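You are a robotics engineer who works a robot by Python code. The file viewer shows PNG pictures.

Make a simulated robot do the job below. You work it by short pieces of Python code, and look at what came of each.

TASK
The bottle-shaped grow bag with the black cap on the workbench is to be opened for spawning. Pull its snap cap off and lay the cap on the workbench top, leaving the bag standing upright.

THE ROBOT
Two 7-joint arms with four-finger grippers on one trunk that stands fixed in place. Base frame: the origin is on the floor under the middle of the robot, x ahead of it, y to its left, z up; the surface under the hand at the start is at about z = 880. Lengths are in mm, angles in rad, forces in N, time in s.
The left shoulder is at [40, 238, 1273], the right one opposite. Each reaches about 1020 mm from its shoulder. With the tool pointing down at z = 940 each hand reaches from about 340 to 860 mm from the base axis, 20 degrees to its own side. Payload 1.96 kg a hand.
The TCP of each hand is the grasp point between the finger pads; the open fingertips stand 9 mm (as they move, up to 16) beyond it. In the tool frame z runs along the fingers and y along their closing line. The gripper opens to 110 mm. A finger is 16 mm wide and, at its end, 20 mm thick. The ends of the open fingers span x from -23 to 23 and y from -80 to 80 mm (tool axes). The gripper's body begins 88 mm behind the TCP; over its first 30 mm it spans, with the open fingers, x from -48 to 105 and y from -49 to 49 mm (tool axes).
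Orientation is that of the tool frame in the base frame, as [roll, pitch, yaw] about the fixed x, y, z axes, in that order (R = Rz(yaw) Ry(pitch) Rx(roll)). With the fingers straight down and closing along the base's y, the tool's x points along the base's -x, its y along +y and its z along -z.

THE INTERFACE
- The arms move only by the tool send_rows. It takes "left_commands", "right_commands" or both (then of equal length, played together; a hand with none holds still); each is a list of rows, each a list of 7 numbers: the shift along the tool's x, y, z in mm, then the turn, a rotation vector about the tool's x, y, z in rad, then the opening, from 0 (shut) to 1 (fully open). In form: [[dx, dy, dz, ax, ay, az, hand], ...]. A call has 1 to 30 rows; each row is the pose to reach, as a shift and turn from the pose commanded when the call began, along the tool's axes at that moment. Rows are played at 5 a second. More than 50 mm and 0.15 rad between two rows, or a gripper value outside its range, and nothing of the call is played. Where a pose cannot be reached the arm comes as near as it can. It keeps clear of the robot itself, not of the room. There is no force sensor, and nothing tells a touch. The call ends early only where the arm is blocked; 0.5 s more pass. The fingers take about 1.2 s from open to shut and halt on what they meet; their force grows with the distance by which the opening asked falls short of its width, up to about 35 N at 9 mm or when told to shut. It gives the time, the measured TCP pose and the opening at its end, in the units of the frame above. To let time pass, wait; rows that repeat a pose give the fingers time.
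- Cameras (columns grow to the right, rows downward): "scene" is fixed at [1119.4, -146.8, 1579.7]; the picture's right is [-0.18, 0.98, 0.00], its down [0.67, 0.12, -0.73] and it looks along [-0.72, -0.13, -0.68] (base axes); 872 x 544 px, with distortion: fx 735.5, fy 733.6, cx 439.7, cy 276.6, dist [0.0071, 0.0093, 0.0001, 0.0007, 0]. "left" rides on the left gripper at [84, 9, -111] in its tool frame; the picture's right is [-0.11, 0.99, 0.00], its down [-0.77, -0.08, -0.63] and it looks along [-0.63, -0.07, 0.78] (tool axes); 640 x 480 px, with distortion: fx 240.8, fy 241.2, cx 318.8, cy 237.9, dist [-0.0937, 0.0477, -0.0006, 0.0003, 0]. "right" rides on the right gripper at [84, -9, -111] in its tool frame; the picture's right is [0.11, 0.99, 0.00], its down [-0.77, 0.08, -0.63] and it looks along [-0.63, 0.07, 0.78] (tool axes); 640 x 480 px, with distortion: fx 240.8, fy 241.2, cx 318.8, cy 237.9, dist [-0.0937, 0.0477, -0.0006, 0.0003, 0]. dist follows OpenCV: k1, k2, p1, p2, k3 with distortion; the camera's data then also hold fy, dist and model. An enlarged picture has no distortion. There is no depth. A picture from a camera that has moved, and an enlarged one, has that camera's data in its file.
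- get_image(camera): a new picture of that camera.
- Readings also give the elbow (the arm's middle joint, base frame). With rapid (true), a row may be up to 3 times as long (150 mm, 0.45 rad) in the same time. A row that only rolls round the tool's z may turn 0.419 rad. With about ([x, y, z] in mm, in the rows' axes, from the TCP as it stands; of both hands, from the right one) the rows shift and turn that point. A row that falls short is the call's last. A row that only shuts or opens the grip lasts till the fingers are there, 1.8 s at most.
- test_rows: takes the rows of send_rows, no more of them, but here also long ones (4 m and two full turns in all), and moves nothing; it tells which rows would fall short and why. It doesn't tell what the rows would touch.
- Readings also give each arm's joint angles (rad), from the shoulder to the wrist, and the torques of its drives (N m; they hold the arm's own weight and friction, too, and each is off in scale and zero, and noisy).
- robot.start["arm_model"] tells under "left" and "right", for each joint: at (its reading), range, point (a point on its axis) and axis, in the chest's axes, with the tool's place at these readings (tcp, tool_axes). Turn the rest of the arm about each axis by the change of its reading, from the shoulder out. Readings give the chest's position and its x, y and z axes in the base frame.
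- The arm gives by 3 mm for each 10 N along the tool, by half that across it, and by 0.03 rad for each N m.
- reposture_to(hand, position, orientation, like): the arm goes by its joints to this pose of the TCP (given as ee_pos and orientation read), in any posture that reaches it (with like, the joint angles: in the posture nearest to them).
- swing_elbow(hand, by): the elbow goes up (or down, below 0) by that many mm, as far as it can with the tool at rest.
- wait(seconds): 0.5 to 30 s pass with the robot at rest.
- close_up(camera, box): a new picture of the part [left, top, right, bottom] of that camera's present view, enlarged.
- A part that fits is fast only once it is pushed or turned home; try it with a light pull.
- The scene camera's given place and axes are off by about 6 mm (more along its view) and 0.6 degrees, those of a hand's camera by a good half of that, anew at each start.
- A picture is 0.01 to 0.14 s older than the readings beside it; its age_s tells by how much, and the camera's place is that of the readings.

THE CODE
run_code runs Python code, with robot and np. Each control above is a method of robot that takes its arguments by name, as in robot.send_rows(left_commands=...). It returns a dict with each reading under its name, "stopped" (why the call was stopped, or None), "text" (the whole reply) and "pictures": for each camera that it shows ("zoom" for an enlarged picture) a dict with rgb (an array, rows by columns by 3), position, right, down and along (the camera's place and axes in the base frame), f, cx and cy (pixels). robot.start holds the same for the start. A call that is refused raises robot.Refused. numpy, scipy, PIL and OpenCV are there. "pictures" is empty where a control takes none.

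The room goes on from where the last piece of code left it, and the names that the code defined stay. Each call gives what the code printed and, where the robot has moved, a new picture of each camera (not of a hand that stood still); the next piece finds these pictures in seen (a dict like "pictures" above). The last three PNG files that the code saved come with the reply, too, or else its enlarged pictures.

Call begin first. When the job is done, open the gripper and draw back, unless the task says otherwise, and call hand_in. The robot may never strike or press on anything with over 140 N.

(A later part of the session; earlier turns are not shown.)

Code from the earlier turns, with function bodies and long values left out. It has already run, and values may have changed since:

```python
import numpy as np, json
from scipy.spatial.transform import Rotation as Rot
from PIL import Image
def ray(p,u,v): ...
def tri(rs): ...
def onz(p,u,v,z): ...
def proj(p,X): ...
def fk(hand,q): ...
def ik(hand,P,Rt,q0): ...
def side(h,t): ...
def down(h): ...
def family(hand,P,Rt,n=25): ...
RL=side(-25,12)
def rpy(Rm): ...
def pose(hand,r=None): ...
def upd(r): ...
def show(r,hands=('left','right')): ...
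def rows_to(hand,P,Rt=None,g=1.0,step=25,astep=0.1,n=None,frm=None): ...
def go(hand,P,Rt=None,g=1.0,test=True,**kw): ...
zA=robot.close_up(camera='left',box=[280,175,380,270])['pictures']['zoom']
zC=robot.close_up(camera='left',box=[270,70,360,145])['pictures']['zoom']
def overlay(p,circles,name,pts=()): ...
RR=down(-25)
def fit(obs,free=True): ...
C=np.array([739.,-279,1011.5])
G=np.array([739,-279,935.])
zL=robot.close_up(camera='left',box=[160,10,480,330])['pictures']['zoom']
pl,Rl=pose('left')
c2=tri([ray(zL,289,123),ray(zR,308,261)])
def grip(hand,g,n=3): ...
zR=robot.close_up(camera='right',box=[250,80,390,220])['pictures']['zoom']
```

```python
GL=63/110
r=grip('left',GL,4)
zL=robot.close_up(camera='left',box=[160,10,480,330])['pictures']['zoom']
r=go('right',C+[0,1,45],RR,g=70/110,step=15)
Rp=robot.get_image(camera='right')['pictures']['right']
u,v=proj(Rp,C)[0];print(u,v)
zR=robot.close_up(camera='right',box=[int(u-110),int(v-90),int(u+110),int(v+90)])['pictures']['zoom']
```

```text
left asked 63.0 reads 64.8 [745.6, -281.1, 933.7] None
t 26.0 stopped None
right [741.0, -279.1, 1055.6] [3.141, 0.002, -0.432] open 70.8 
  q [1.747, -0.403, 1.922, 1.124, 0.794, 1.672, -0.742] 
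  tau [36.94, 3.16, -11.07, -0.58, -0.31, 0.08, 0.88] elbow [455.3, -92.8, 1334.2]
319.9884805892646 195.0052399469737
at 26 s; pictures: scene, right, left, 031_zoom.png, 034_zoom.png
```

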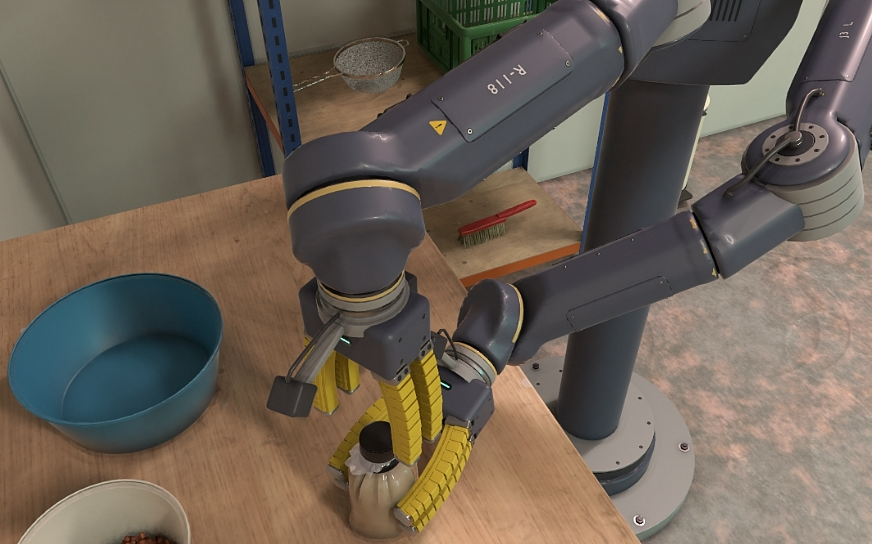

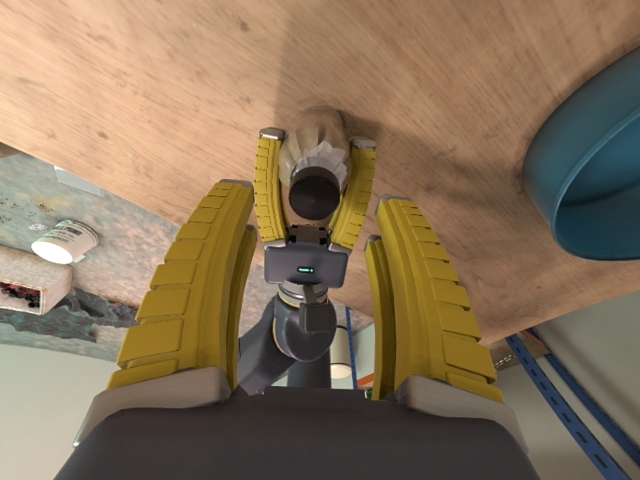

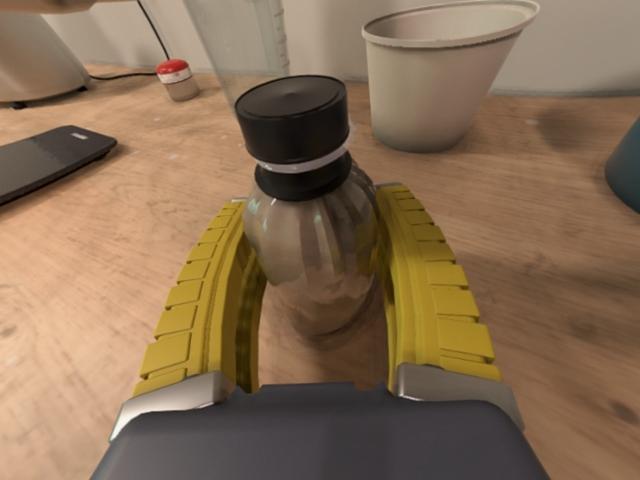

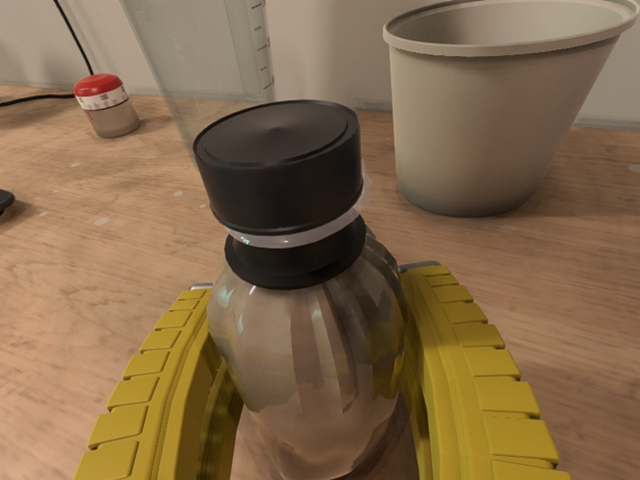

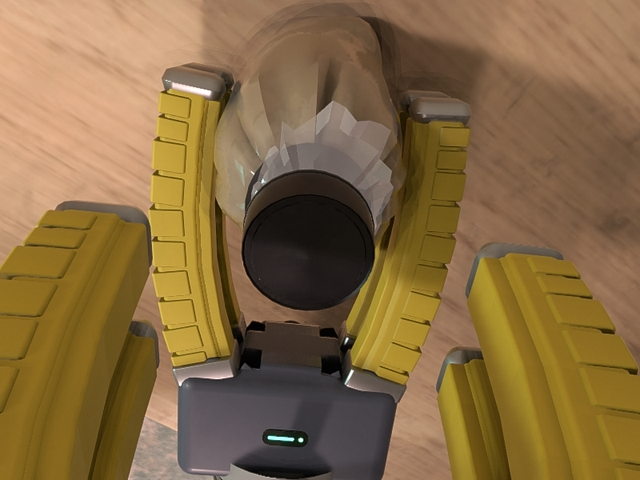

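```python
c2=tri([ray(zL,277,130),ray(zR,308,257)]);print(c2)
print(onz(zR,308,257,1012),onz(zL,277,130,1011.4))
C=np.array([738.,-275.5,1011.5])
r=go('right',[738,-275.5,1035],RR,g=52/110,step=7)
r=go('right',[738,-275.5,1019],RR,g=52/110,step=6)
zL=robot.close_up(camera='left',box=[170,0,430,220])['pictures']['zoom']
zR=robot.close_up(camera='right',box=[220,150,420,320])['pictures']['zoom']
zS=robot.close_up(camera='scene',box=[310,390,460,510])['pictures']['zoom']
```

```text
(array([ 736.703, -274.53 , 1012.074]), [0.7, 0.7])
[ 736.872 -273.857 1012.   ] [ 738.33  -275.783 1011.4  ]
t 27.3 stopped None
right [738.2, -275.3, 1035.9] [-3.14, 0.001, -0.437] open 52.5 
  q [1.742, -0.408, 1.967, 1.143, 0.806, 1.607, -0.709] 
  tau [35.47, 4.04, -11.05, -1.15, -0.47, 0.21, 0.93] elbow [453.6, -89.7, 1332.4]
t 28.1 stopped None
right [736.9, -274.8, 1018.8] [-3.14, 0.003, -0.437] open 52.5 
  q [1.716, -0.407, 1.965, 1.14, 0.831, 1.587, -0.702] 
  tau [36.4, 2.78, -10.52, -0.16, -0.32, 0.06, 1.01] elbow [454.6, -89.8, 1321.7]
at 28 s; pictures: scene, right, 038_zoom.png, 039_zoom.png, 040_zoom.png
```

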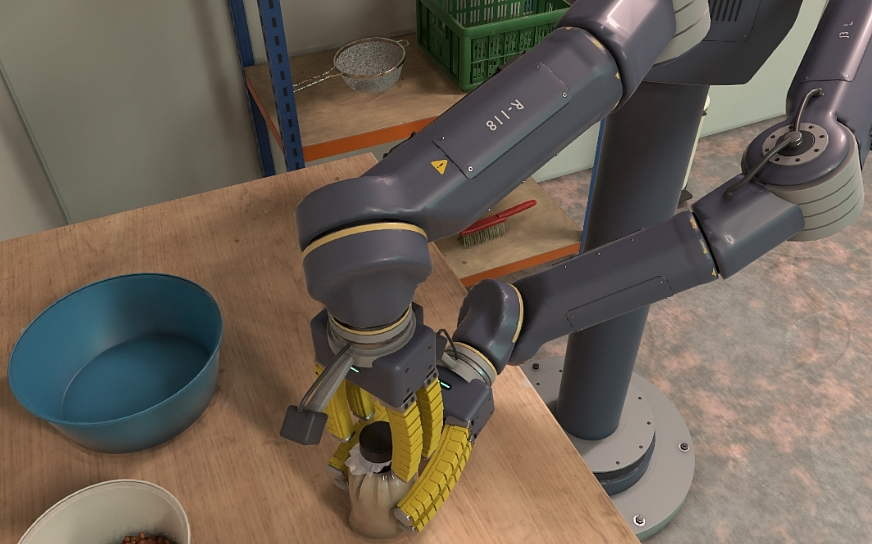

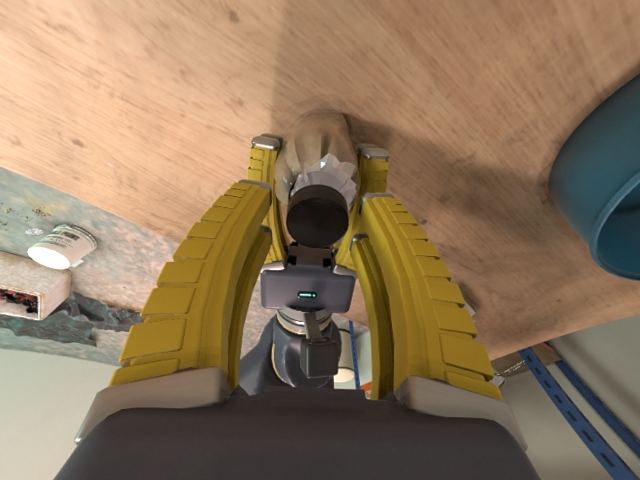

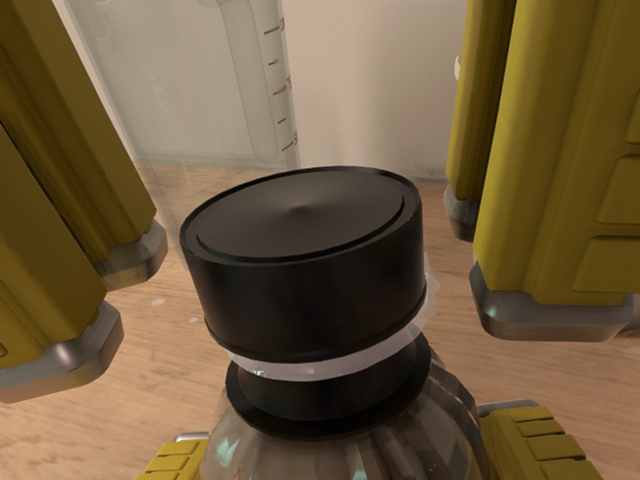

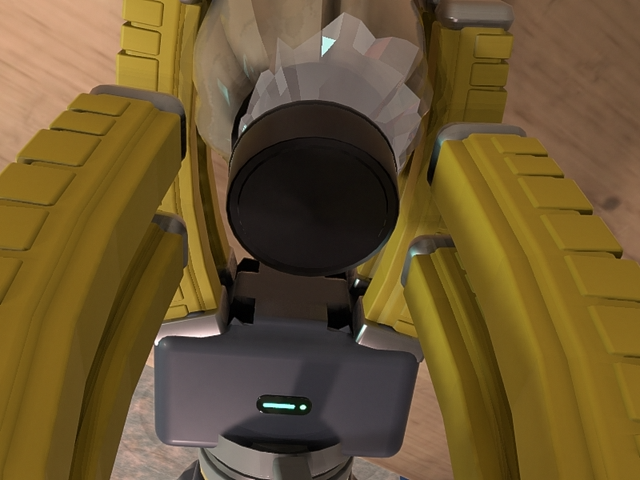

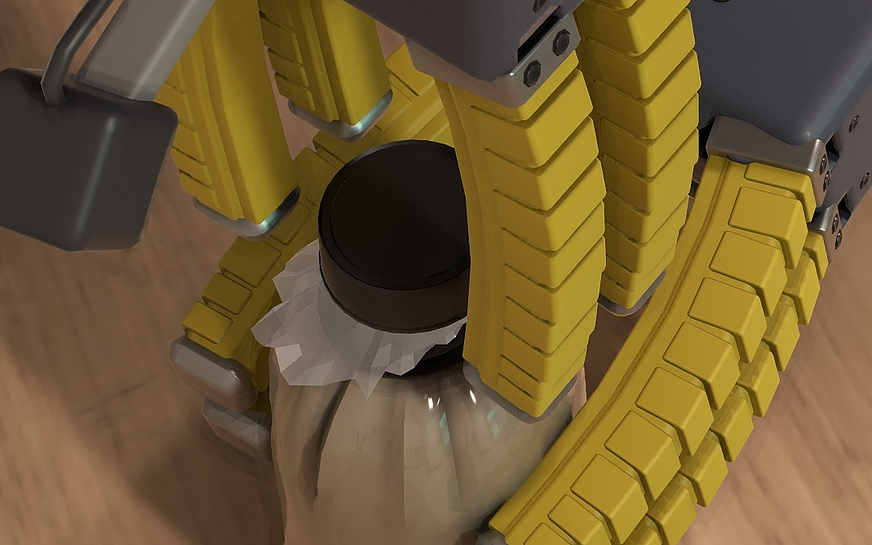

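```python
pr,Rr=pose('right')
def onplane(p,uv,P0,n):
    o,d=ray(p,*uv);return o+d*((P0-o)@n)/(d@n)
for uv,xx in [((495,338),-22),((620,341),-22),((5,402),-22),((90,383),-22),((463,240),8),((105,290),8),((150,278),8)]:
    X=onplane(zL,uv,pr+Rr[:,0]*xx,Rr[:,0]);print(uv,X,Rr.T@(X-pr))
c2=tri([ray(zL,299,209),ray(zR,314,208)]);print(c2,Rr.T@(c2[0]-pr))
for uv in [(305,266),(312,361),(315,381),(322,441)]:
    X=onplane(zL,uv,C-Rr[:,0]*18.3,Rr[:,0]);print(uv,X)
X=onz(zL,299,209,1011.4);print(X,Rr.T@(X-pr))
X=onz(zR,314,208,1011.4);print(X,Rr.T@(X-pr))
```

```text
(495, 338) [ 706.431 -287.928 1002.353] [-22.     24.816  16.473]
(620, 341) [ 699.658 -302.412 1000.016] [-22.     40.809  18.785]
(5, 402) [ 734.725 -227.345 1000.517] [-22.    -42.046  18.416]
(90, 383) [ 729.153 -239.285 1002.072] [-22.    -28.872  16.84 ]
(463, 240) [ 733.44  -300.99  1001.825] [ 8.    25.22  16.911]
(105, 290) [ 759.743 -244.673 1000.685] [  8.    -36.935  18.15 ]
(150, 278) [ 756.077 -252.529 1001.786] [  8.    -28.267  17.035]
(array([ 736.503, -275.128, 1012.217]), [0.1, 0.1]) [-0.201  0.476  6.583]
(305, 266) [ 720.637 -269.433 1011.699]
(312, 361) [ 721.265 -267.995  998.574]
(315, 381) [ 721.33 -267.83  995.2 ]
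(322, 441) [ 721.7   -266.957  983.446]
[ 738.832 -275.797 1011.4  ] [2.195 0.098 7.393]
[ 735.925 -274.998 1011.4  ] [-0.777  0.604  7.401]
at 28 s; pictures: none, as the robot has not moved
```

```python
r=upd(robot.send_rows(right_commands=[[0,0,2.5,0,0,0,52/110],[0.3,0.3,5,0,0,0,52/110],[0.3,0.3,5,0,0,0,40/110],[0.3,0.3,5,0,0,0,40/110],[0.3,0.3,5,0,0,0,40/110]]));show(r)
zL=robot.close_up(camera='left',box=[170,0,430,220])['pictures']['zoom']
zR=robot.close_up(camera='right',box=[220,150,420,320])['pictures']['zoom']
```

```text
t 29.9 stopped None
left [745.7, -281.6, 934.4] [-3.129, -1.361, -0.445] open 64.8 
  q [1.29, -0.25, -2.044, 1.016, 0.12, -1.035, -0.843] 
  tau [23.94, -4.73, 9.52, -1.49, -0.87, -0.65, 0.05] elbow [440.8, 99.1, 1140.9]
right [738.6, -275.3, 1015.0] [-3.14, 0.003, -0.437] open 40.8 
  q [1.709, -0.407, 1.963, 1.138, 0.838, 1.58, -0.7] 
  tau [36.28, 3.64, -10.42, -0.19, -0.43, 0.1, 0.94] elbow [455.8, -90.2, 1318.8]
at 30 s; pictures: scene, right, 043_zoom.png, 044_zoom.png
```

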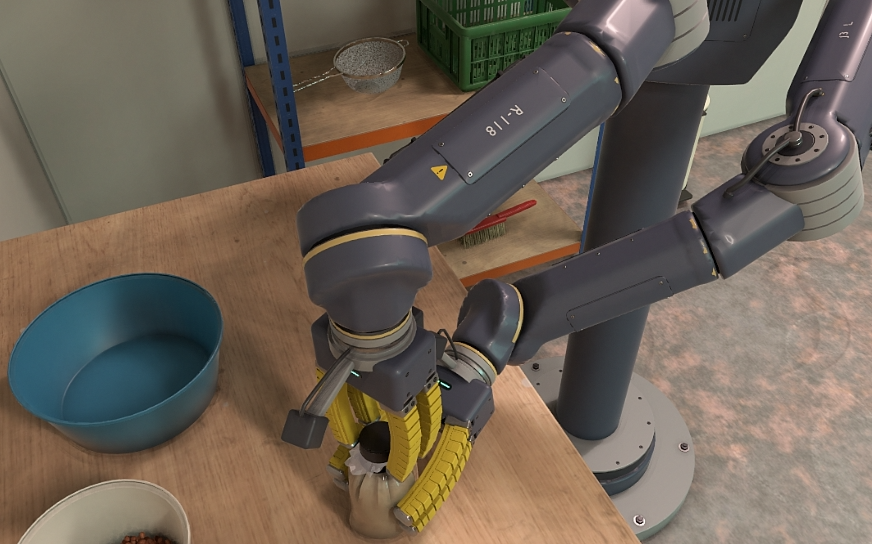

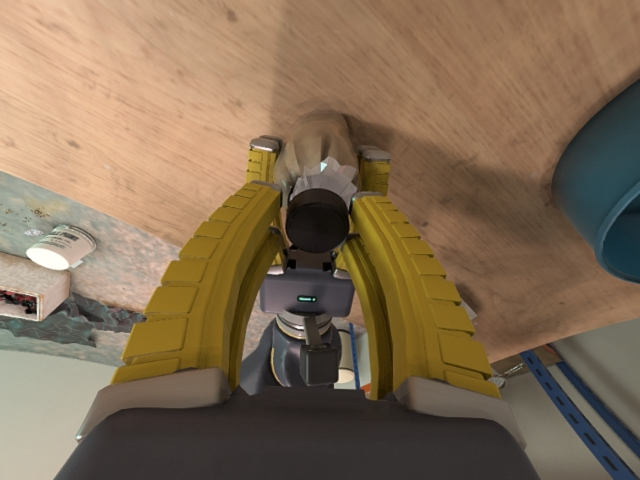

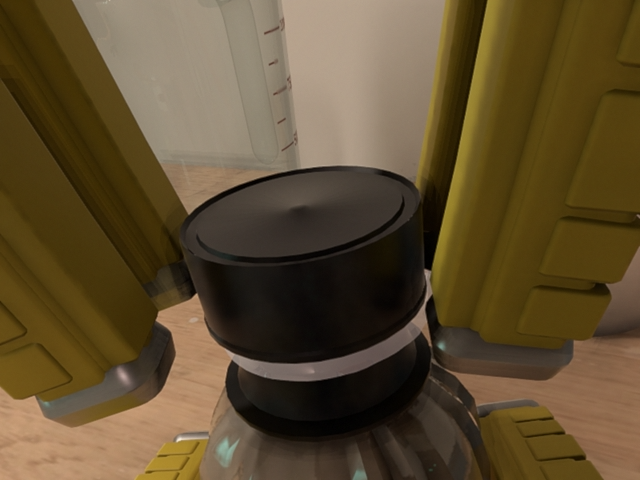

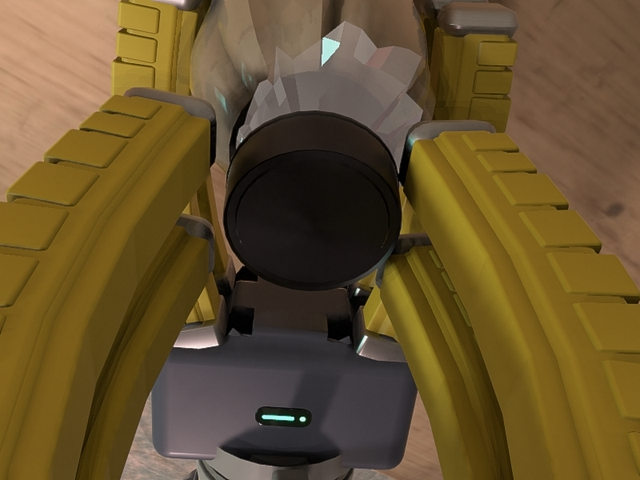

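```python
r=upd(robot.send_rows(right_commands=[[-0.5,0.3,1.5,0,0,0,40/110]]*2))
r=grip('right',32/110,3)
GR=22/110
r=grip('right',GR,4);show(r)
zL=robot.close_up(camera='left',box=[170,0,430,220])['pictures']['zoom']
zR=robot.close_up(camera='right',box=[220,150,420,320])['pictures']['zoom']
```

```text
right asked 32.0 reads 32.8 [736.6, -275.1, 1013.4] None
right asked 22.0 reads 27.0 [736.7, -275.3, 1013.9] None
t 33.0 stopped None
left [745.3, -281.4, 934.7] [-3.137, -1.362, -0.442] open 64.8 
  q [1.29, -0.248, -2.044, 1.018, 0.119, -1.037, -0.843] 
  tau [23.53, -5.08, 9.56, -0.87, -0.8, -0.61, 0.08] elbow [440.8, 99.1, 1140.9]
right [736.7, -275.3, 1013.9] [-3.14, 0.001, -0.437] open 27.0 
  q [1.709, -0.408, 1.965, 1.143, 0.841, 1.578, -0.703] 
  tau [34.98, 1.81, -9.71, -0.33, -0.31, 0.41, 0.91] elbow [455.8, -90.2, 1318.8]
at 33 s; pictures: scene, right, 049_zoom.png, 050_zoom.png
```

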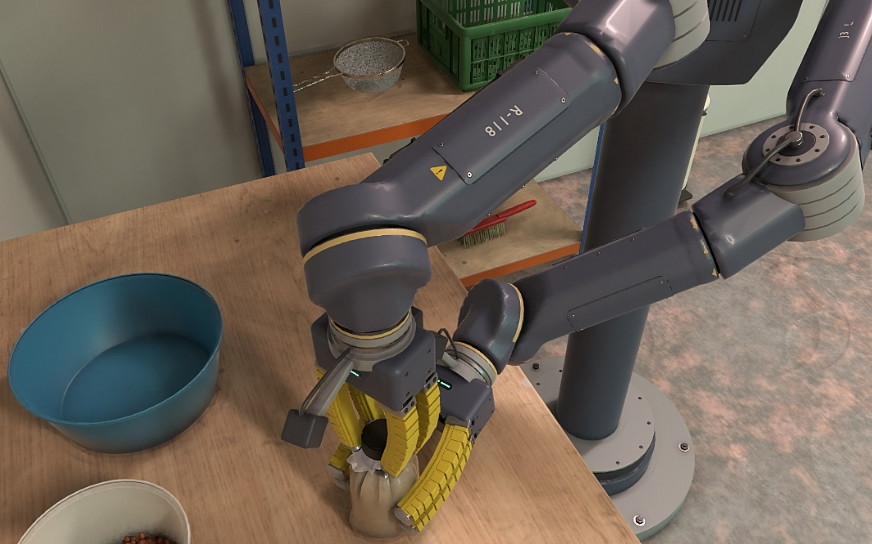

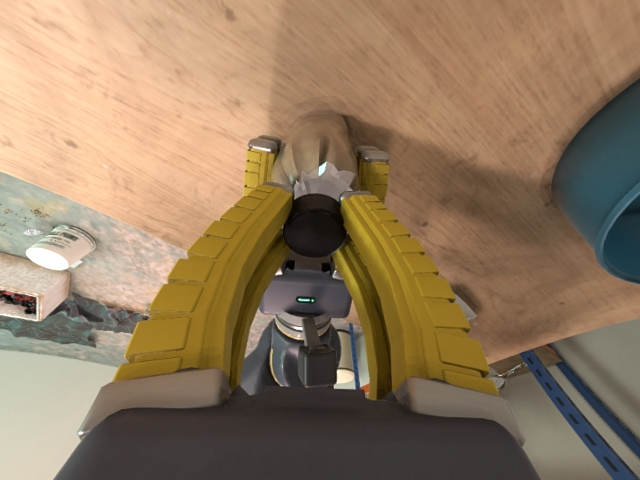

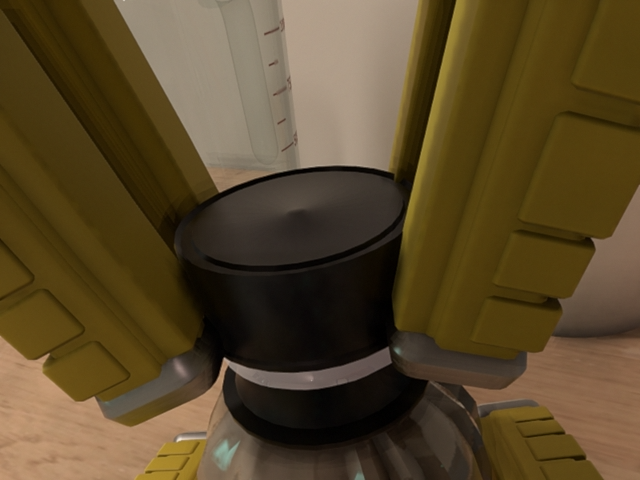

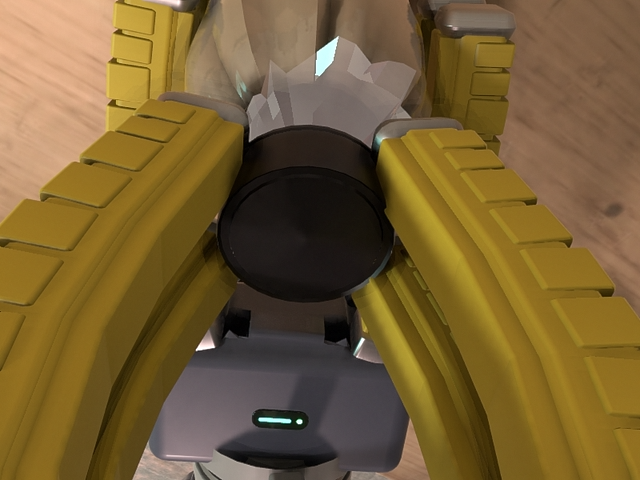

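```python
GL=59/110;GR=18/110
r=upd(robot.send_rows(left_commands=[[0,0,0,0,0,0,GL]]*3,right_commands=[[0,0,0,0,0,0,GR]]*3));show(r)
z0=robot.close_up(camera='left',box=[130,0,490,350])['pictures']['zoom']
r=upd(robot.send_rows(right_commands=[[0,0,-d,0,0,0,GR] for d in (1.5,3,4.5,6)]));show(r)
z1=robot.close_up(camera='left',box=[130,0,490,350])['pictures']['zoom']
```

```text
t 34.5 stopped None
left [744.7, -280.2, 933.9] [3.134, -1.362, -0.426] open 61.8 
  q [1.288, -0.246, -2.042, 1.019, 0.119, -1.038, -0.84] 
  tau [24.34, -6.17, 9.74, -0.65, -1.04, -0.45, -0.07] elbow [439.9, 101.9, 1143.2]
right [736.5, -275.5, 1014.0] [3.14, 0.003, -0.437] open 24.7 
  q [1.709, -0.407, 1.965, 1.143, 0.84, 1.578, -0.707] 
  tau [34.35, 1.13, -9.0, -0.61, -0.03, 0.5, 0.86] elbow [455.8, -90.2, 1318.8]
t 35.8 stopped None
left [744.9, -280.6, 933.4] [-3.138, -1.362, -0.437] open 61.1 
  q [1.29, -0.248, -2.044, 1.018, 0.12, -1.037, -0.843] 
  tau [24.04, -5.1, 9.27, -1.17, -0.78, -0.63, -0.01] elbow [441.2, 100.7, 1138.1]
right [736.6, -274.2, 1019.1] [-3.141, 0.001, -0.436] open 24.3 
  q [1.717, -0.41, 1.963, 1.145, 0.833, 1.587, -0.712] 
  tau [35.76, 3.23, -10.42, -0.5, -0.54, 0.28, 0.93] elbow [456.7, -90.2, 1319.5]
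at 36 s; pictures: scene, right, left, 053_zoom.png, 055_zoom.png
```

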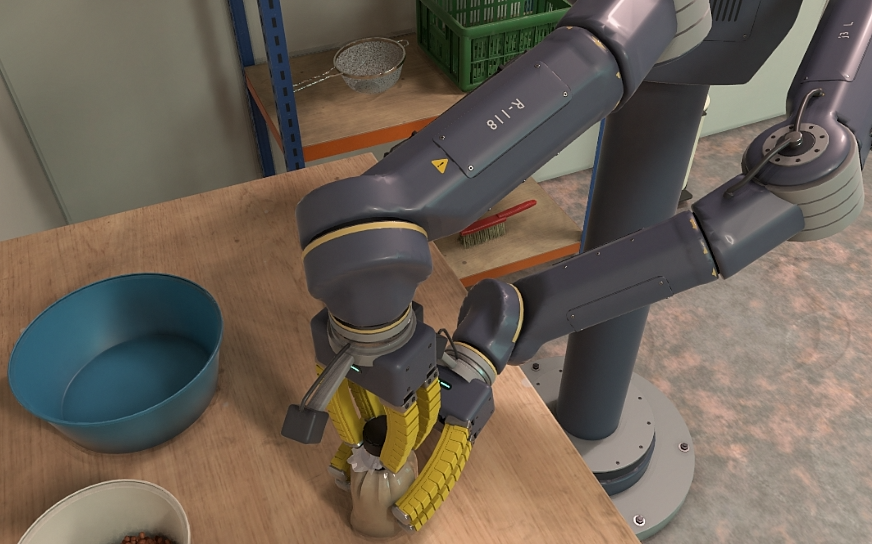

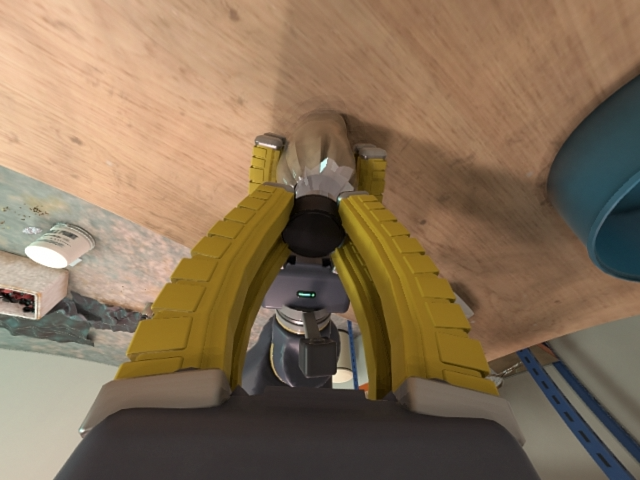

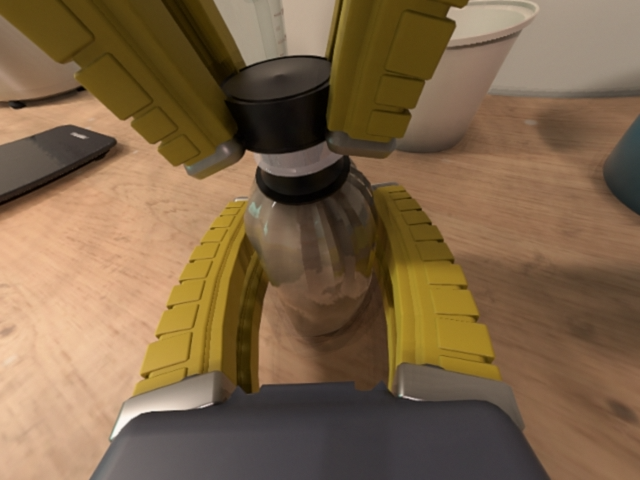

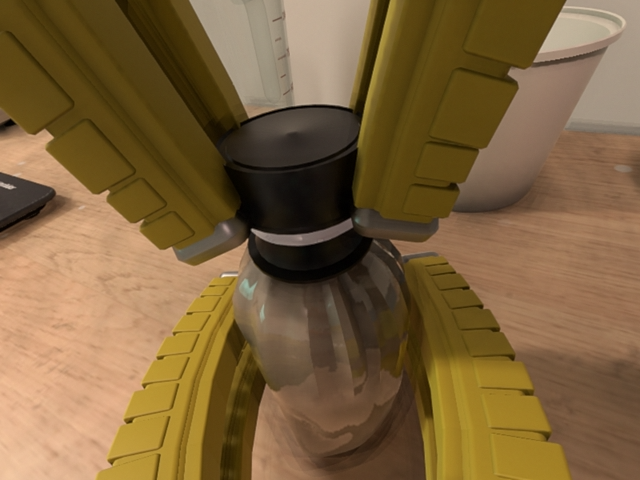

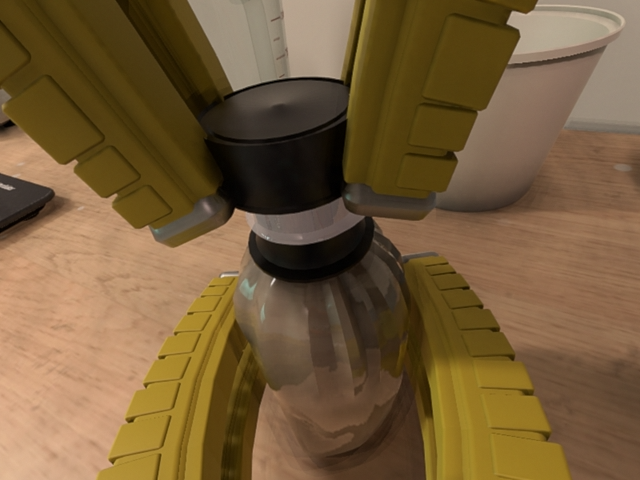

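```python
r=upd(robot.send_rows(right_commands=[[0,0,-d,0,0,0,GR] for d in (2,4,6,8,10,12,14,16)]));show(r)
z1=robot.close_up(camera='left',box=[130,0,490,350])['pictures']['zoom']
zS=robot.close_up(camera='scene',box=[300,380,480,544])['pictures']['zoom']
```

```text
t 37.9 stopped None
left [745.1, -280.3, 933.5] [-3.132, -1.363, -0.443] open 61.1 
  q [1.29, -0.248, -2.044, 1.018, 0.12, -1.037, -0.843] 
  tau [24.1, -5.32, 9.74, -1.26, -1.01, -0.83, 0.12] elbow [441.2, 100.7, 1138.1]
right [736.4, -277.2, 1034.8] [-3.141, 0.001, -0.436] open 22.0 
  q [1.738, -0.41, 1.96, 1.15, 0.813, 1.609, -0.724] 
  tau [36.27, 3.06, -10.63, -1.19, -0.32, 0.1, 0.9] elbow [453.6, -90.2, 1330.6]
at 38 s; pictures: scene, right, 058_zoom.png, 059_zoom.png
```

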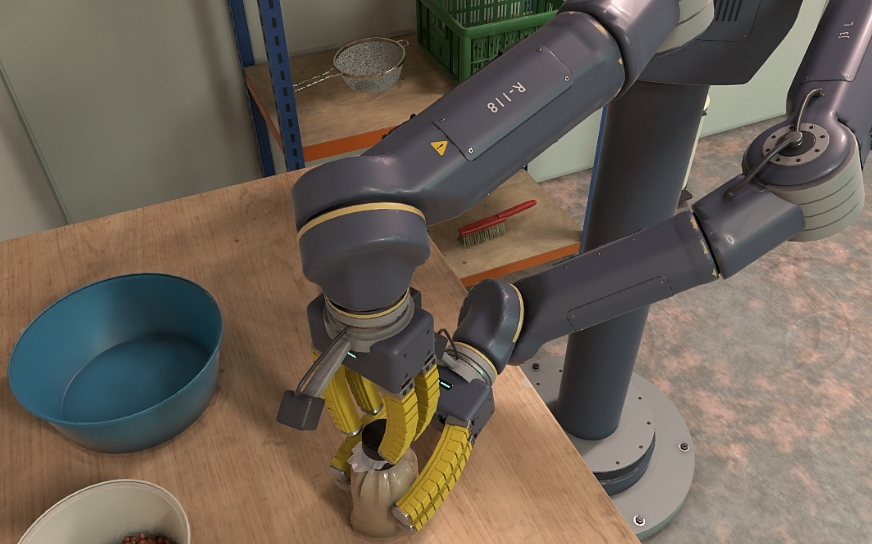

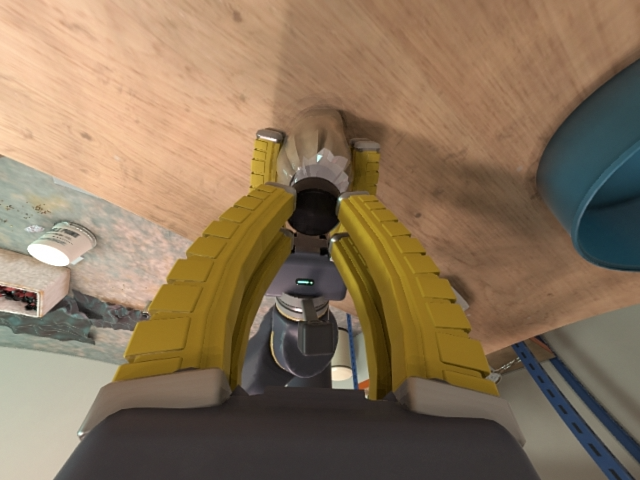

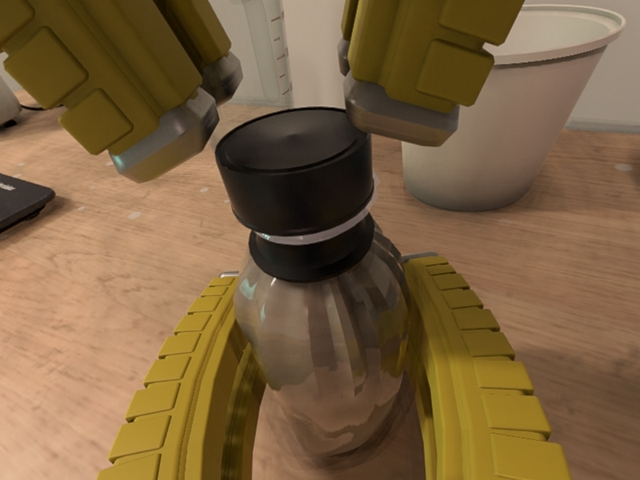

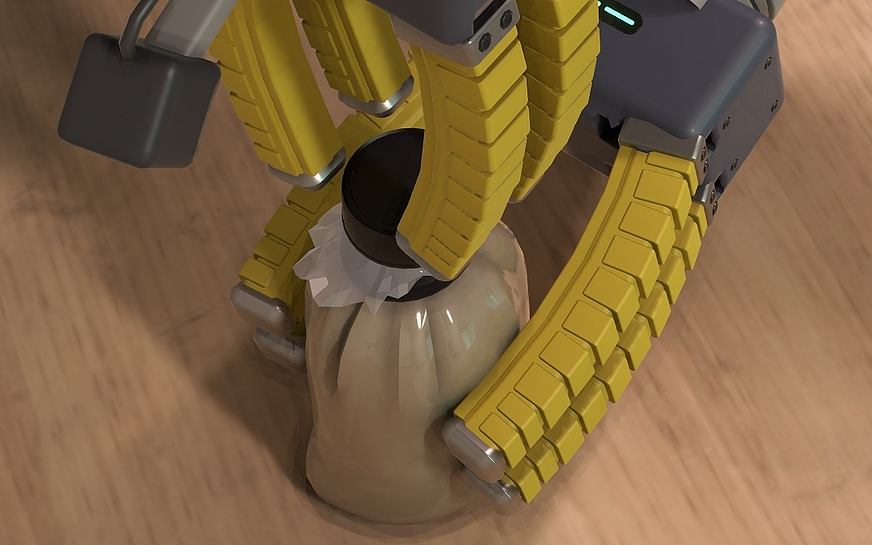

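```python
r=upd(robot.wait(seconds=0.5));show(r)
zL=robot.close_up(camera='left',box=[170,0,430,220])['pictures']['zoom']
zR=robot.close_up(camera='right',box=[240,140,400,280])['pictures']['zoom']
```

```text
t 38.4 stopped None
left [745.1, -280.3, 933.5] [-3.135, -1.361, -0.441] open 61.1 
  q [1.29, -0.248, -2.044, 1.018, 0.12, -1.037, -0.843] 
  tau [24.41, -5.35, 9.33, -1.13, -0.92, -0.77, 0.02] elbow [441.2, 100.7, 1138.1]
right [736.6, -277.1, 1034.8] [3.141, 0.002, -0.432] open 18.8 
  q [1.738, -0.41, 1.96, 1.15, 0.813, 1.609, -0.723] 
  tau [36.03, 4.09, -10.81, -1.1, -0.36, 0.2, 0.94] elbow [453.6, -90.2, 1330.6]
at 38 s; pictures: scene, right, 062_zoom.png, 063_zoom.png
```

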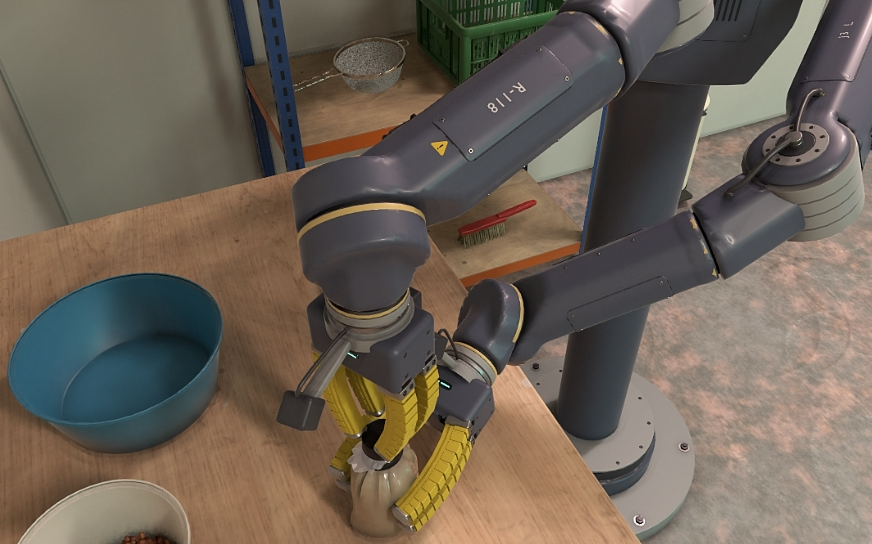

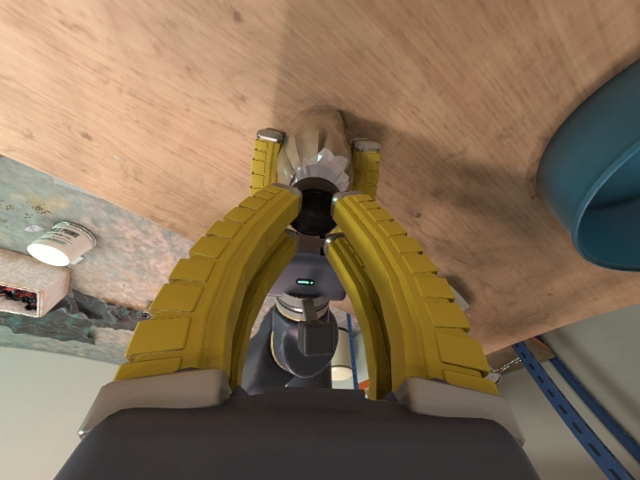

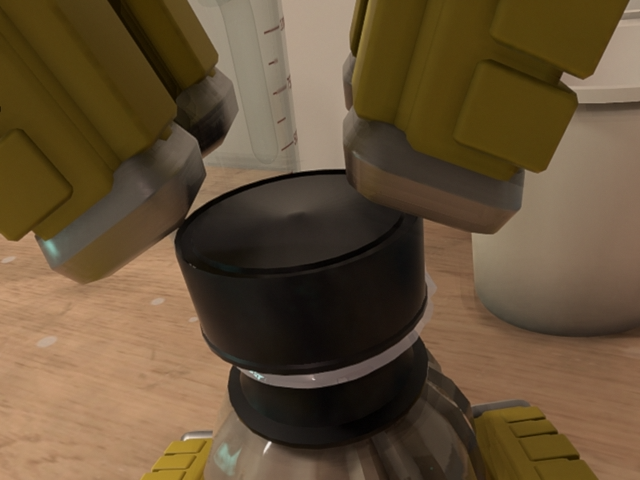

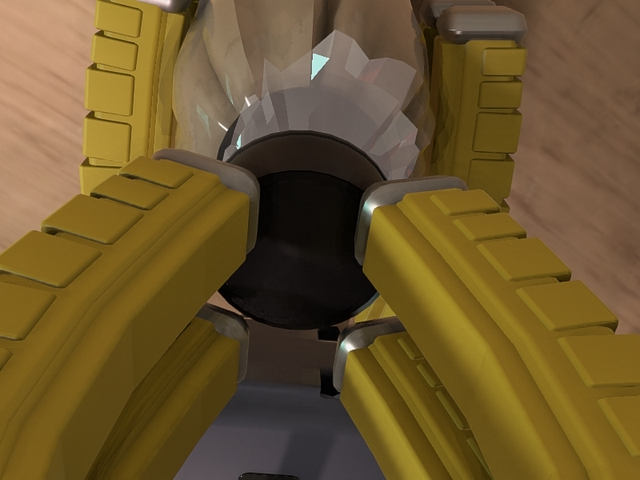

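```python
r=grip('right',48/110,3)
zL=robot.close_up(camera='left',box=[170,0,430,220])['pictures']['zoom']
zR=robot.close_up(camera='right',box=[240,140,400,280])['pictures']['zoom']
print(onz(zL,297,214,1011.4))
```

```text
right asked 48.0 reads 49.2 [736.6, -277.1, 1034.7] None
[ 737.584 -276.395 1011.4  ]
at 40 s; pictures: scene, right, 066_zoom.png, 067_zoom.png
```

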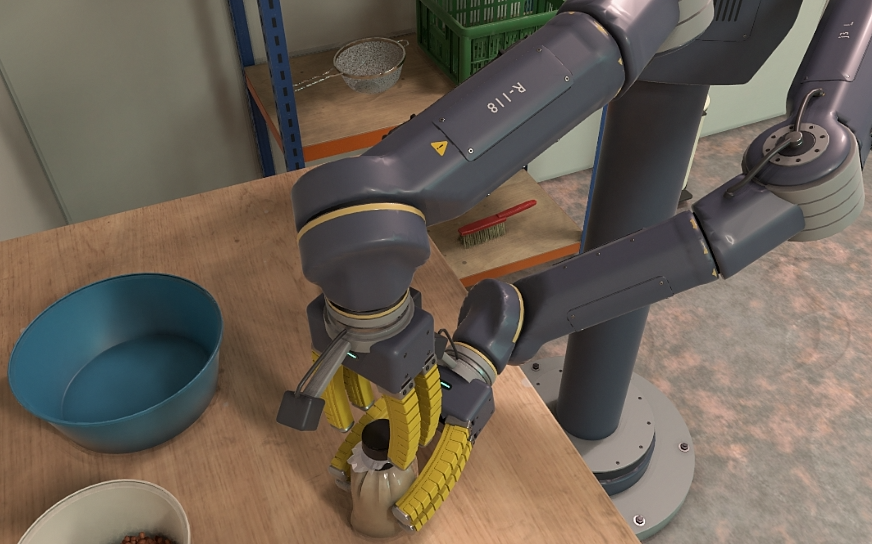

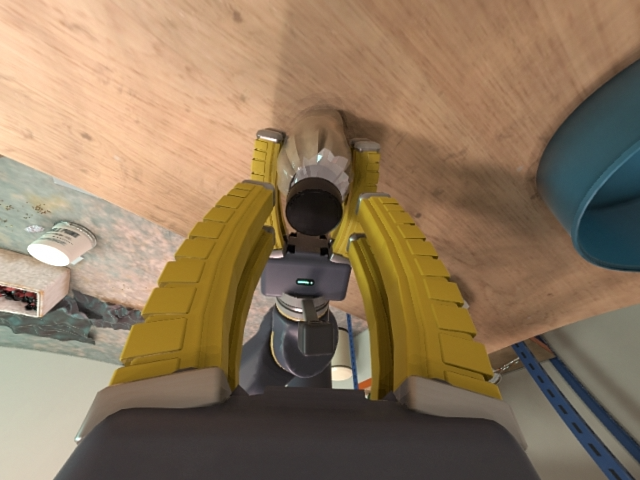

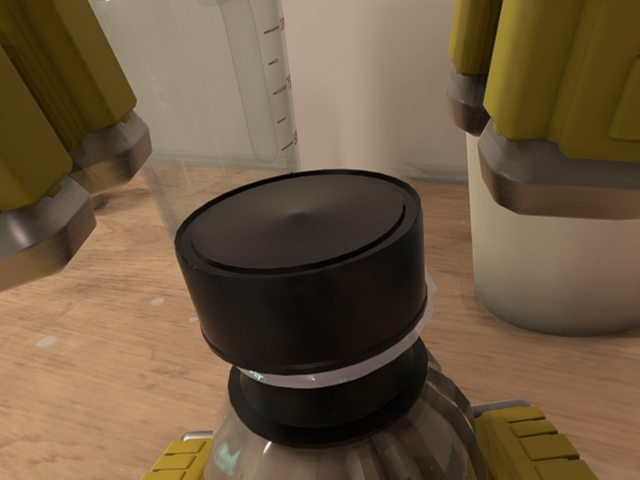

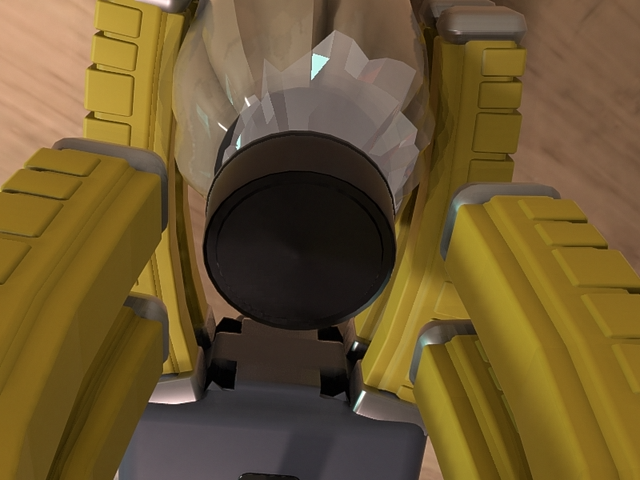

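```python
pr,Rr=pose('right')
c2=tri([ray(zL,297,214),ray(zR,299,255)]);print(c2,Rr.T@(c2[0]-pr))
T=np.array([c2[0][0],c2[0][1],1011.3])
r=go('right',T+[0,0,8],RR,g=48/110,step=6)
r=go('right',T,RR,g=48/110,step=3)
ims=[]
def snapL(box=[170,0,430,220]):
    p=robot.close_up(camera='left',box=box)['pictures']['zoom'];ims.append(p['rgb']);return p
def sheet(name,cols=2):
    L_=list(ims)
    while len(L_)%cols: L_.append(np.zeros_like(L_[0]))
    Image.fromarray(np.vstack([np.hstack(L_[i:i+cols]) for i in range(0,len(L_),cols)])).save(name)
for w in (38,32,28,24):
    r=grip('right',w/110,3);print(r['right_joint torques']);snapL()
sheet('g.png')
```

```text
(array([ 732.823, -273.205, 1013.358]), [1.6, 1.6]) [-4.978 -1.963 21.361]
t 40.5 stopped None
right [732.9, -271.1, 1020.2] [3.139, -0.01, -0.443] open 49.2 
  q [1.759, -0.415, 2.047, 1.18, 0.808, 1.508, -0.672] 
  tau [35.29, 3.1, -11.0, -0.98, -0.32, 0.1, 0.89] elbow [452.6, -87.8, 1338.1]
t 41.7 stopped None
right [732.1, -274.1, 1010.4] [-3.141, 0.003, -0.434] open 49.2 
  q [1.745, -0.401, 2.051, 1.164, 0.806, 1.511, -0.679] 
  tau [36.79, 2.99, -10.77, -0.62, -0.31, 0.01, 0.88] elbow [452.9, -91.3, 1333.8]
right asked 38.0 reads 38.5 [732.1, -274.0, 1010.3] None
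[36.07, 3.96, -10.51, -1.01, -0.43, 0.05, 0.97]
right asked 32.0 reads 33.7 [732.2, -274.1, 1010.3] None
[36.06, 3.6, -10.53, -0.84, -0.35, 0.16, 0.88]
right asked 28.0 reads 30.3 [732.3, -274.5, 1010.7] None
[34.55, 1.81, -9.87, -1.24, -0.18, 0.5, 0.83]
right asked 24.0 reads 28.0 [732.3, -274.2, 1010.6] None
[34.49, 1.22, -8.54, -1.33, 0.03, 0.79, 0.78]
at 46 s; pictures: scene, right, g.png
```

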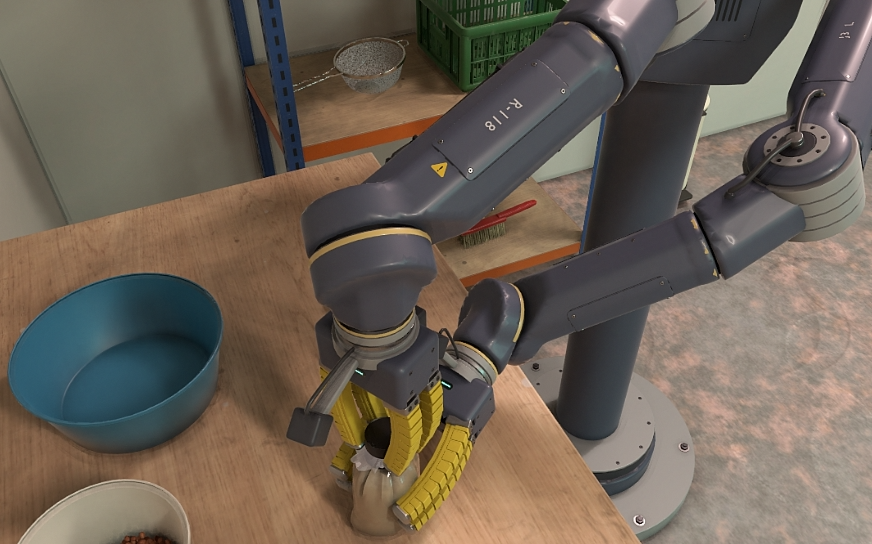

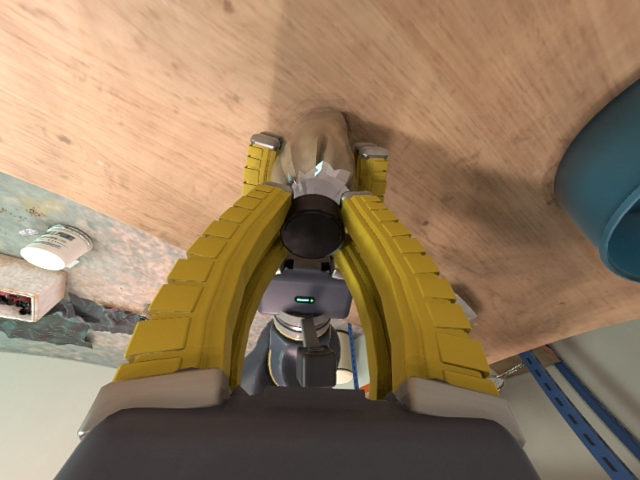

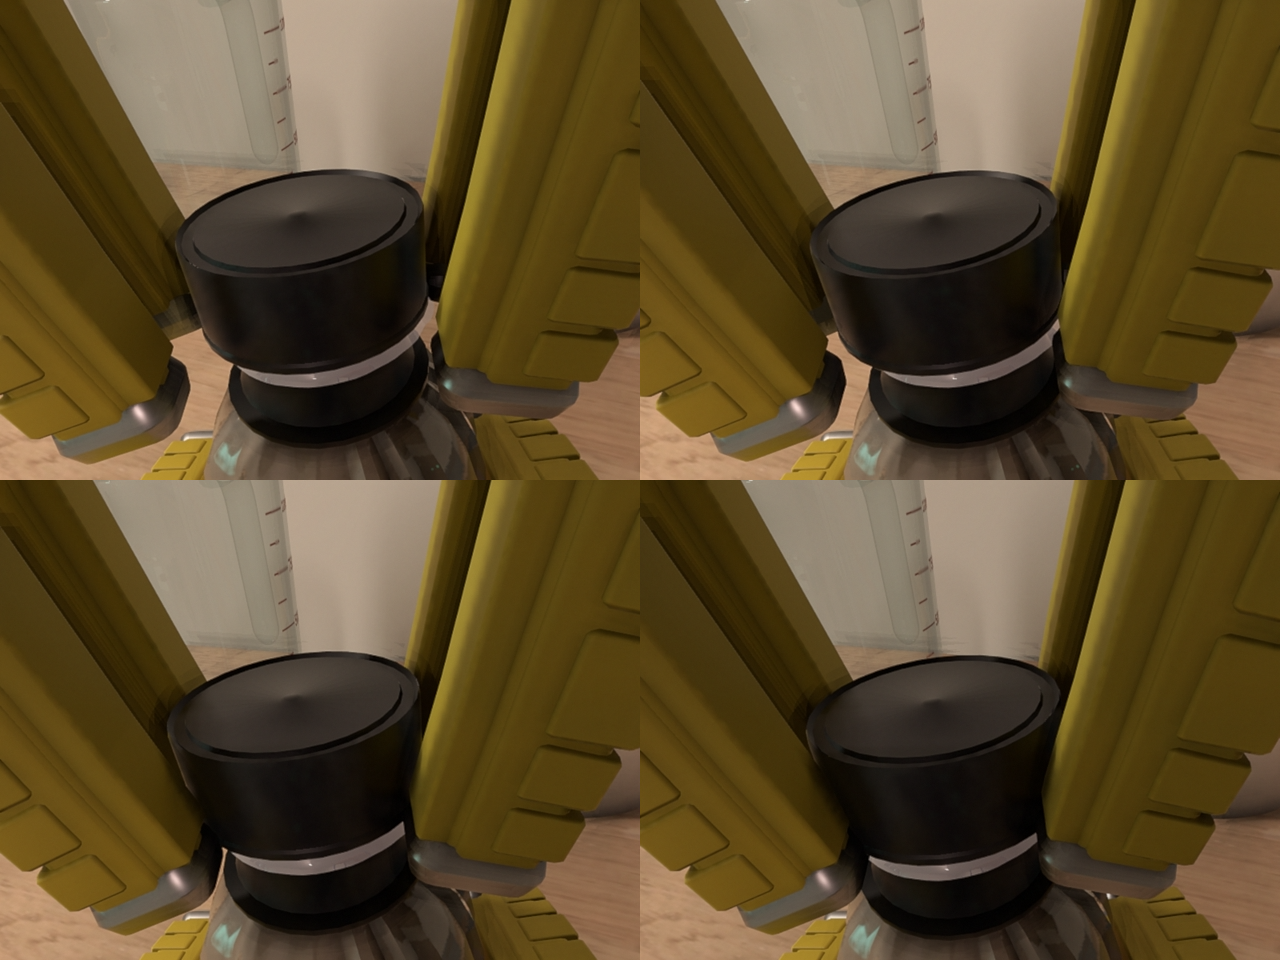

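```python
def jac(hand,q):
    p0,R0,_=fk(hand,q);J=np.zeros((6,7))
    for i in range(7):
        d=np.array(q,float);d[i]+=1e-5;p,Rm,_=fk(hand,d)
        J[:3,i]=(p-p0)/1e-5/1000;J[3:,i]=Rot.from_matrix(Rm@R0.T).as_rotvec()/1e-5
    return J
tau0=np.array([36.2,3.5,-10.6,-0.9,-0.36,0.08,0.92])
def force(r):
    J=jac('right',r['right_joint angles']);W=1/np.array([.6,.6,.35,.35,.1,.1,.06])
    F=np.linalg.lstsq((J[:3].T)*W[:,None],(np.array(r['right_joint torques'])-tau0)*W,rcond=None)[0]
    return (RR.T@F).round(1)  # force the hand exerts, tool axes
print(force(r))
GR=24/110;ims=[]
for k in range(2):
    r=upd(robot.send_rows(right_commands=[[2,0,0,0,0,0,GR]]*2));print(r['right_ee_pos'],r['right_opening'],r['right_joint torques'],force(r));snapL()
sheet('g.png')
```

```text
[-2.6 -2.6  2.1]
[734.9, -274.9, 1010.6] 28.0 [35.32, 2.4, -9.01, -1.04, -0.29, 0.51, 0.84] [-2.1 -1.1  1.3]
[735.7, -275.9, 1010.5] 28.0 [34.78, 2.44, -9.61, -1.77, -0.26, 0.27, 0.98] [-0.4 -1.1  1.7]
at 48 s; pictures: scene, g.png
```

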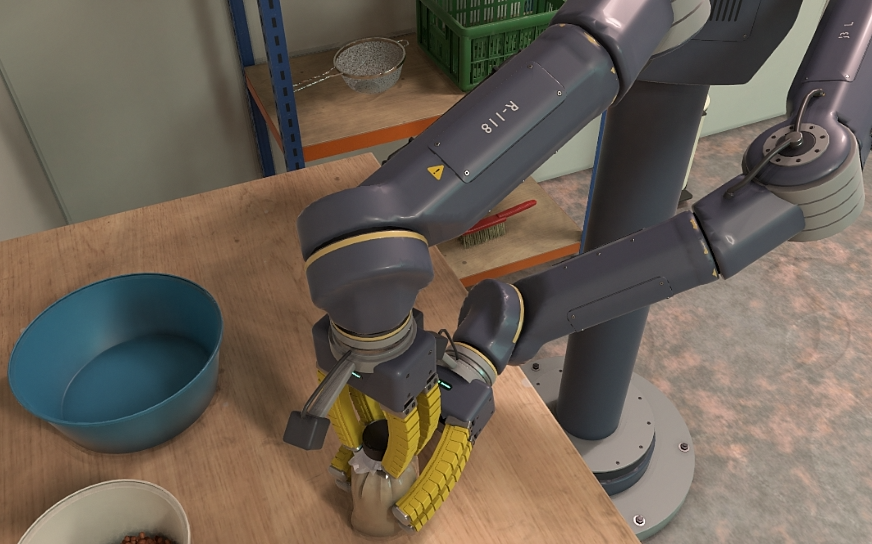

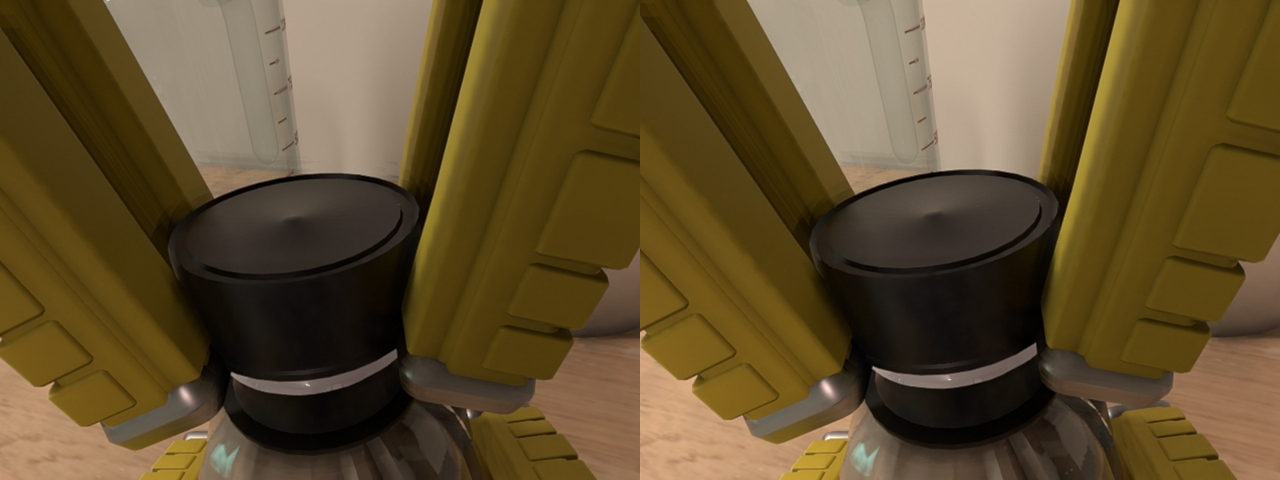

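```python
GR=20/110;ims=[]
r=upd(robot.send_rows(right_commands=[[0.5,0.7,0,0,0,0,GR]]*3));print(r['right_ee_pos'],r['right_opening'],force(r));w0=r['right_opening']
for k in range(4):
    r=upd(robot.send_rows(right_commands=[[0,0,-2,0,0,0,GR]]*2));F=force(r)
    print(r['right_ee_pos'],r['right_opening'],r['right_joint torques'],F,'L',r['left_ee_pos'],r['left_opening']);snapL()
    if abs(F[2])>25 or r['right_opening']<w0-1.5: break
sheet('g.png')
```

```text
[735.7, -275.6, 1010.1] 27.3 [-0.6 -1.   2.4]
[735.8, -276.4, 1011.3] 27.3 [36.6, 3.93, -9.86, -1.44, -0.51, 0.22, 0.86] [-0.9 -0.  -0.3] L [745.5, -281.6, 934.5] 61.0
[736.5, -275.7, 1013.8] 27.3 [36.08, 2.62, -10.74, -0.86, -0.38, 0.17, 0.87] [-0.6 -0.1 -0.4] L [745.5, -281.7, 934.5] 61.0
[735.9, -277.1, 1016.6] 27.3 [36.73, 2.96, -10.37, -1.35, -0.46, 0.14, 0.84] [-0.5 -0.1 -0.7] L [745.6, -281.6, 934.5] 61.0
[734.9, -276.3, 1016.7] 27.3 [37.11, 3.8, -10.32, -1.47, -0.47, 0.23, 0.95] [-0.9 -0.1 -1.2] L [745.6, -281.6, 934.5] 61.0
at 51 s; pictures: scene, right, g.png
```

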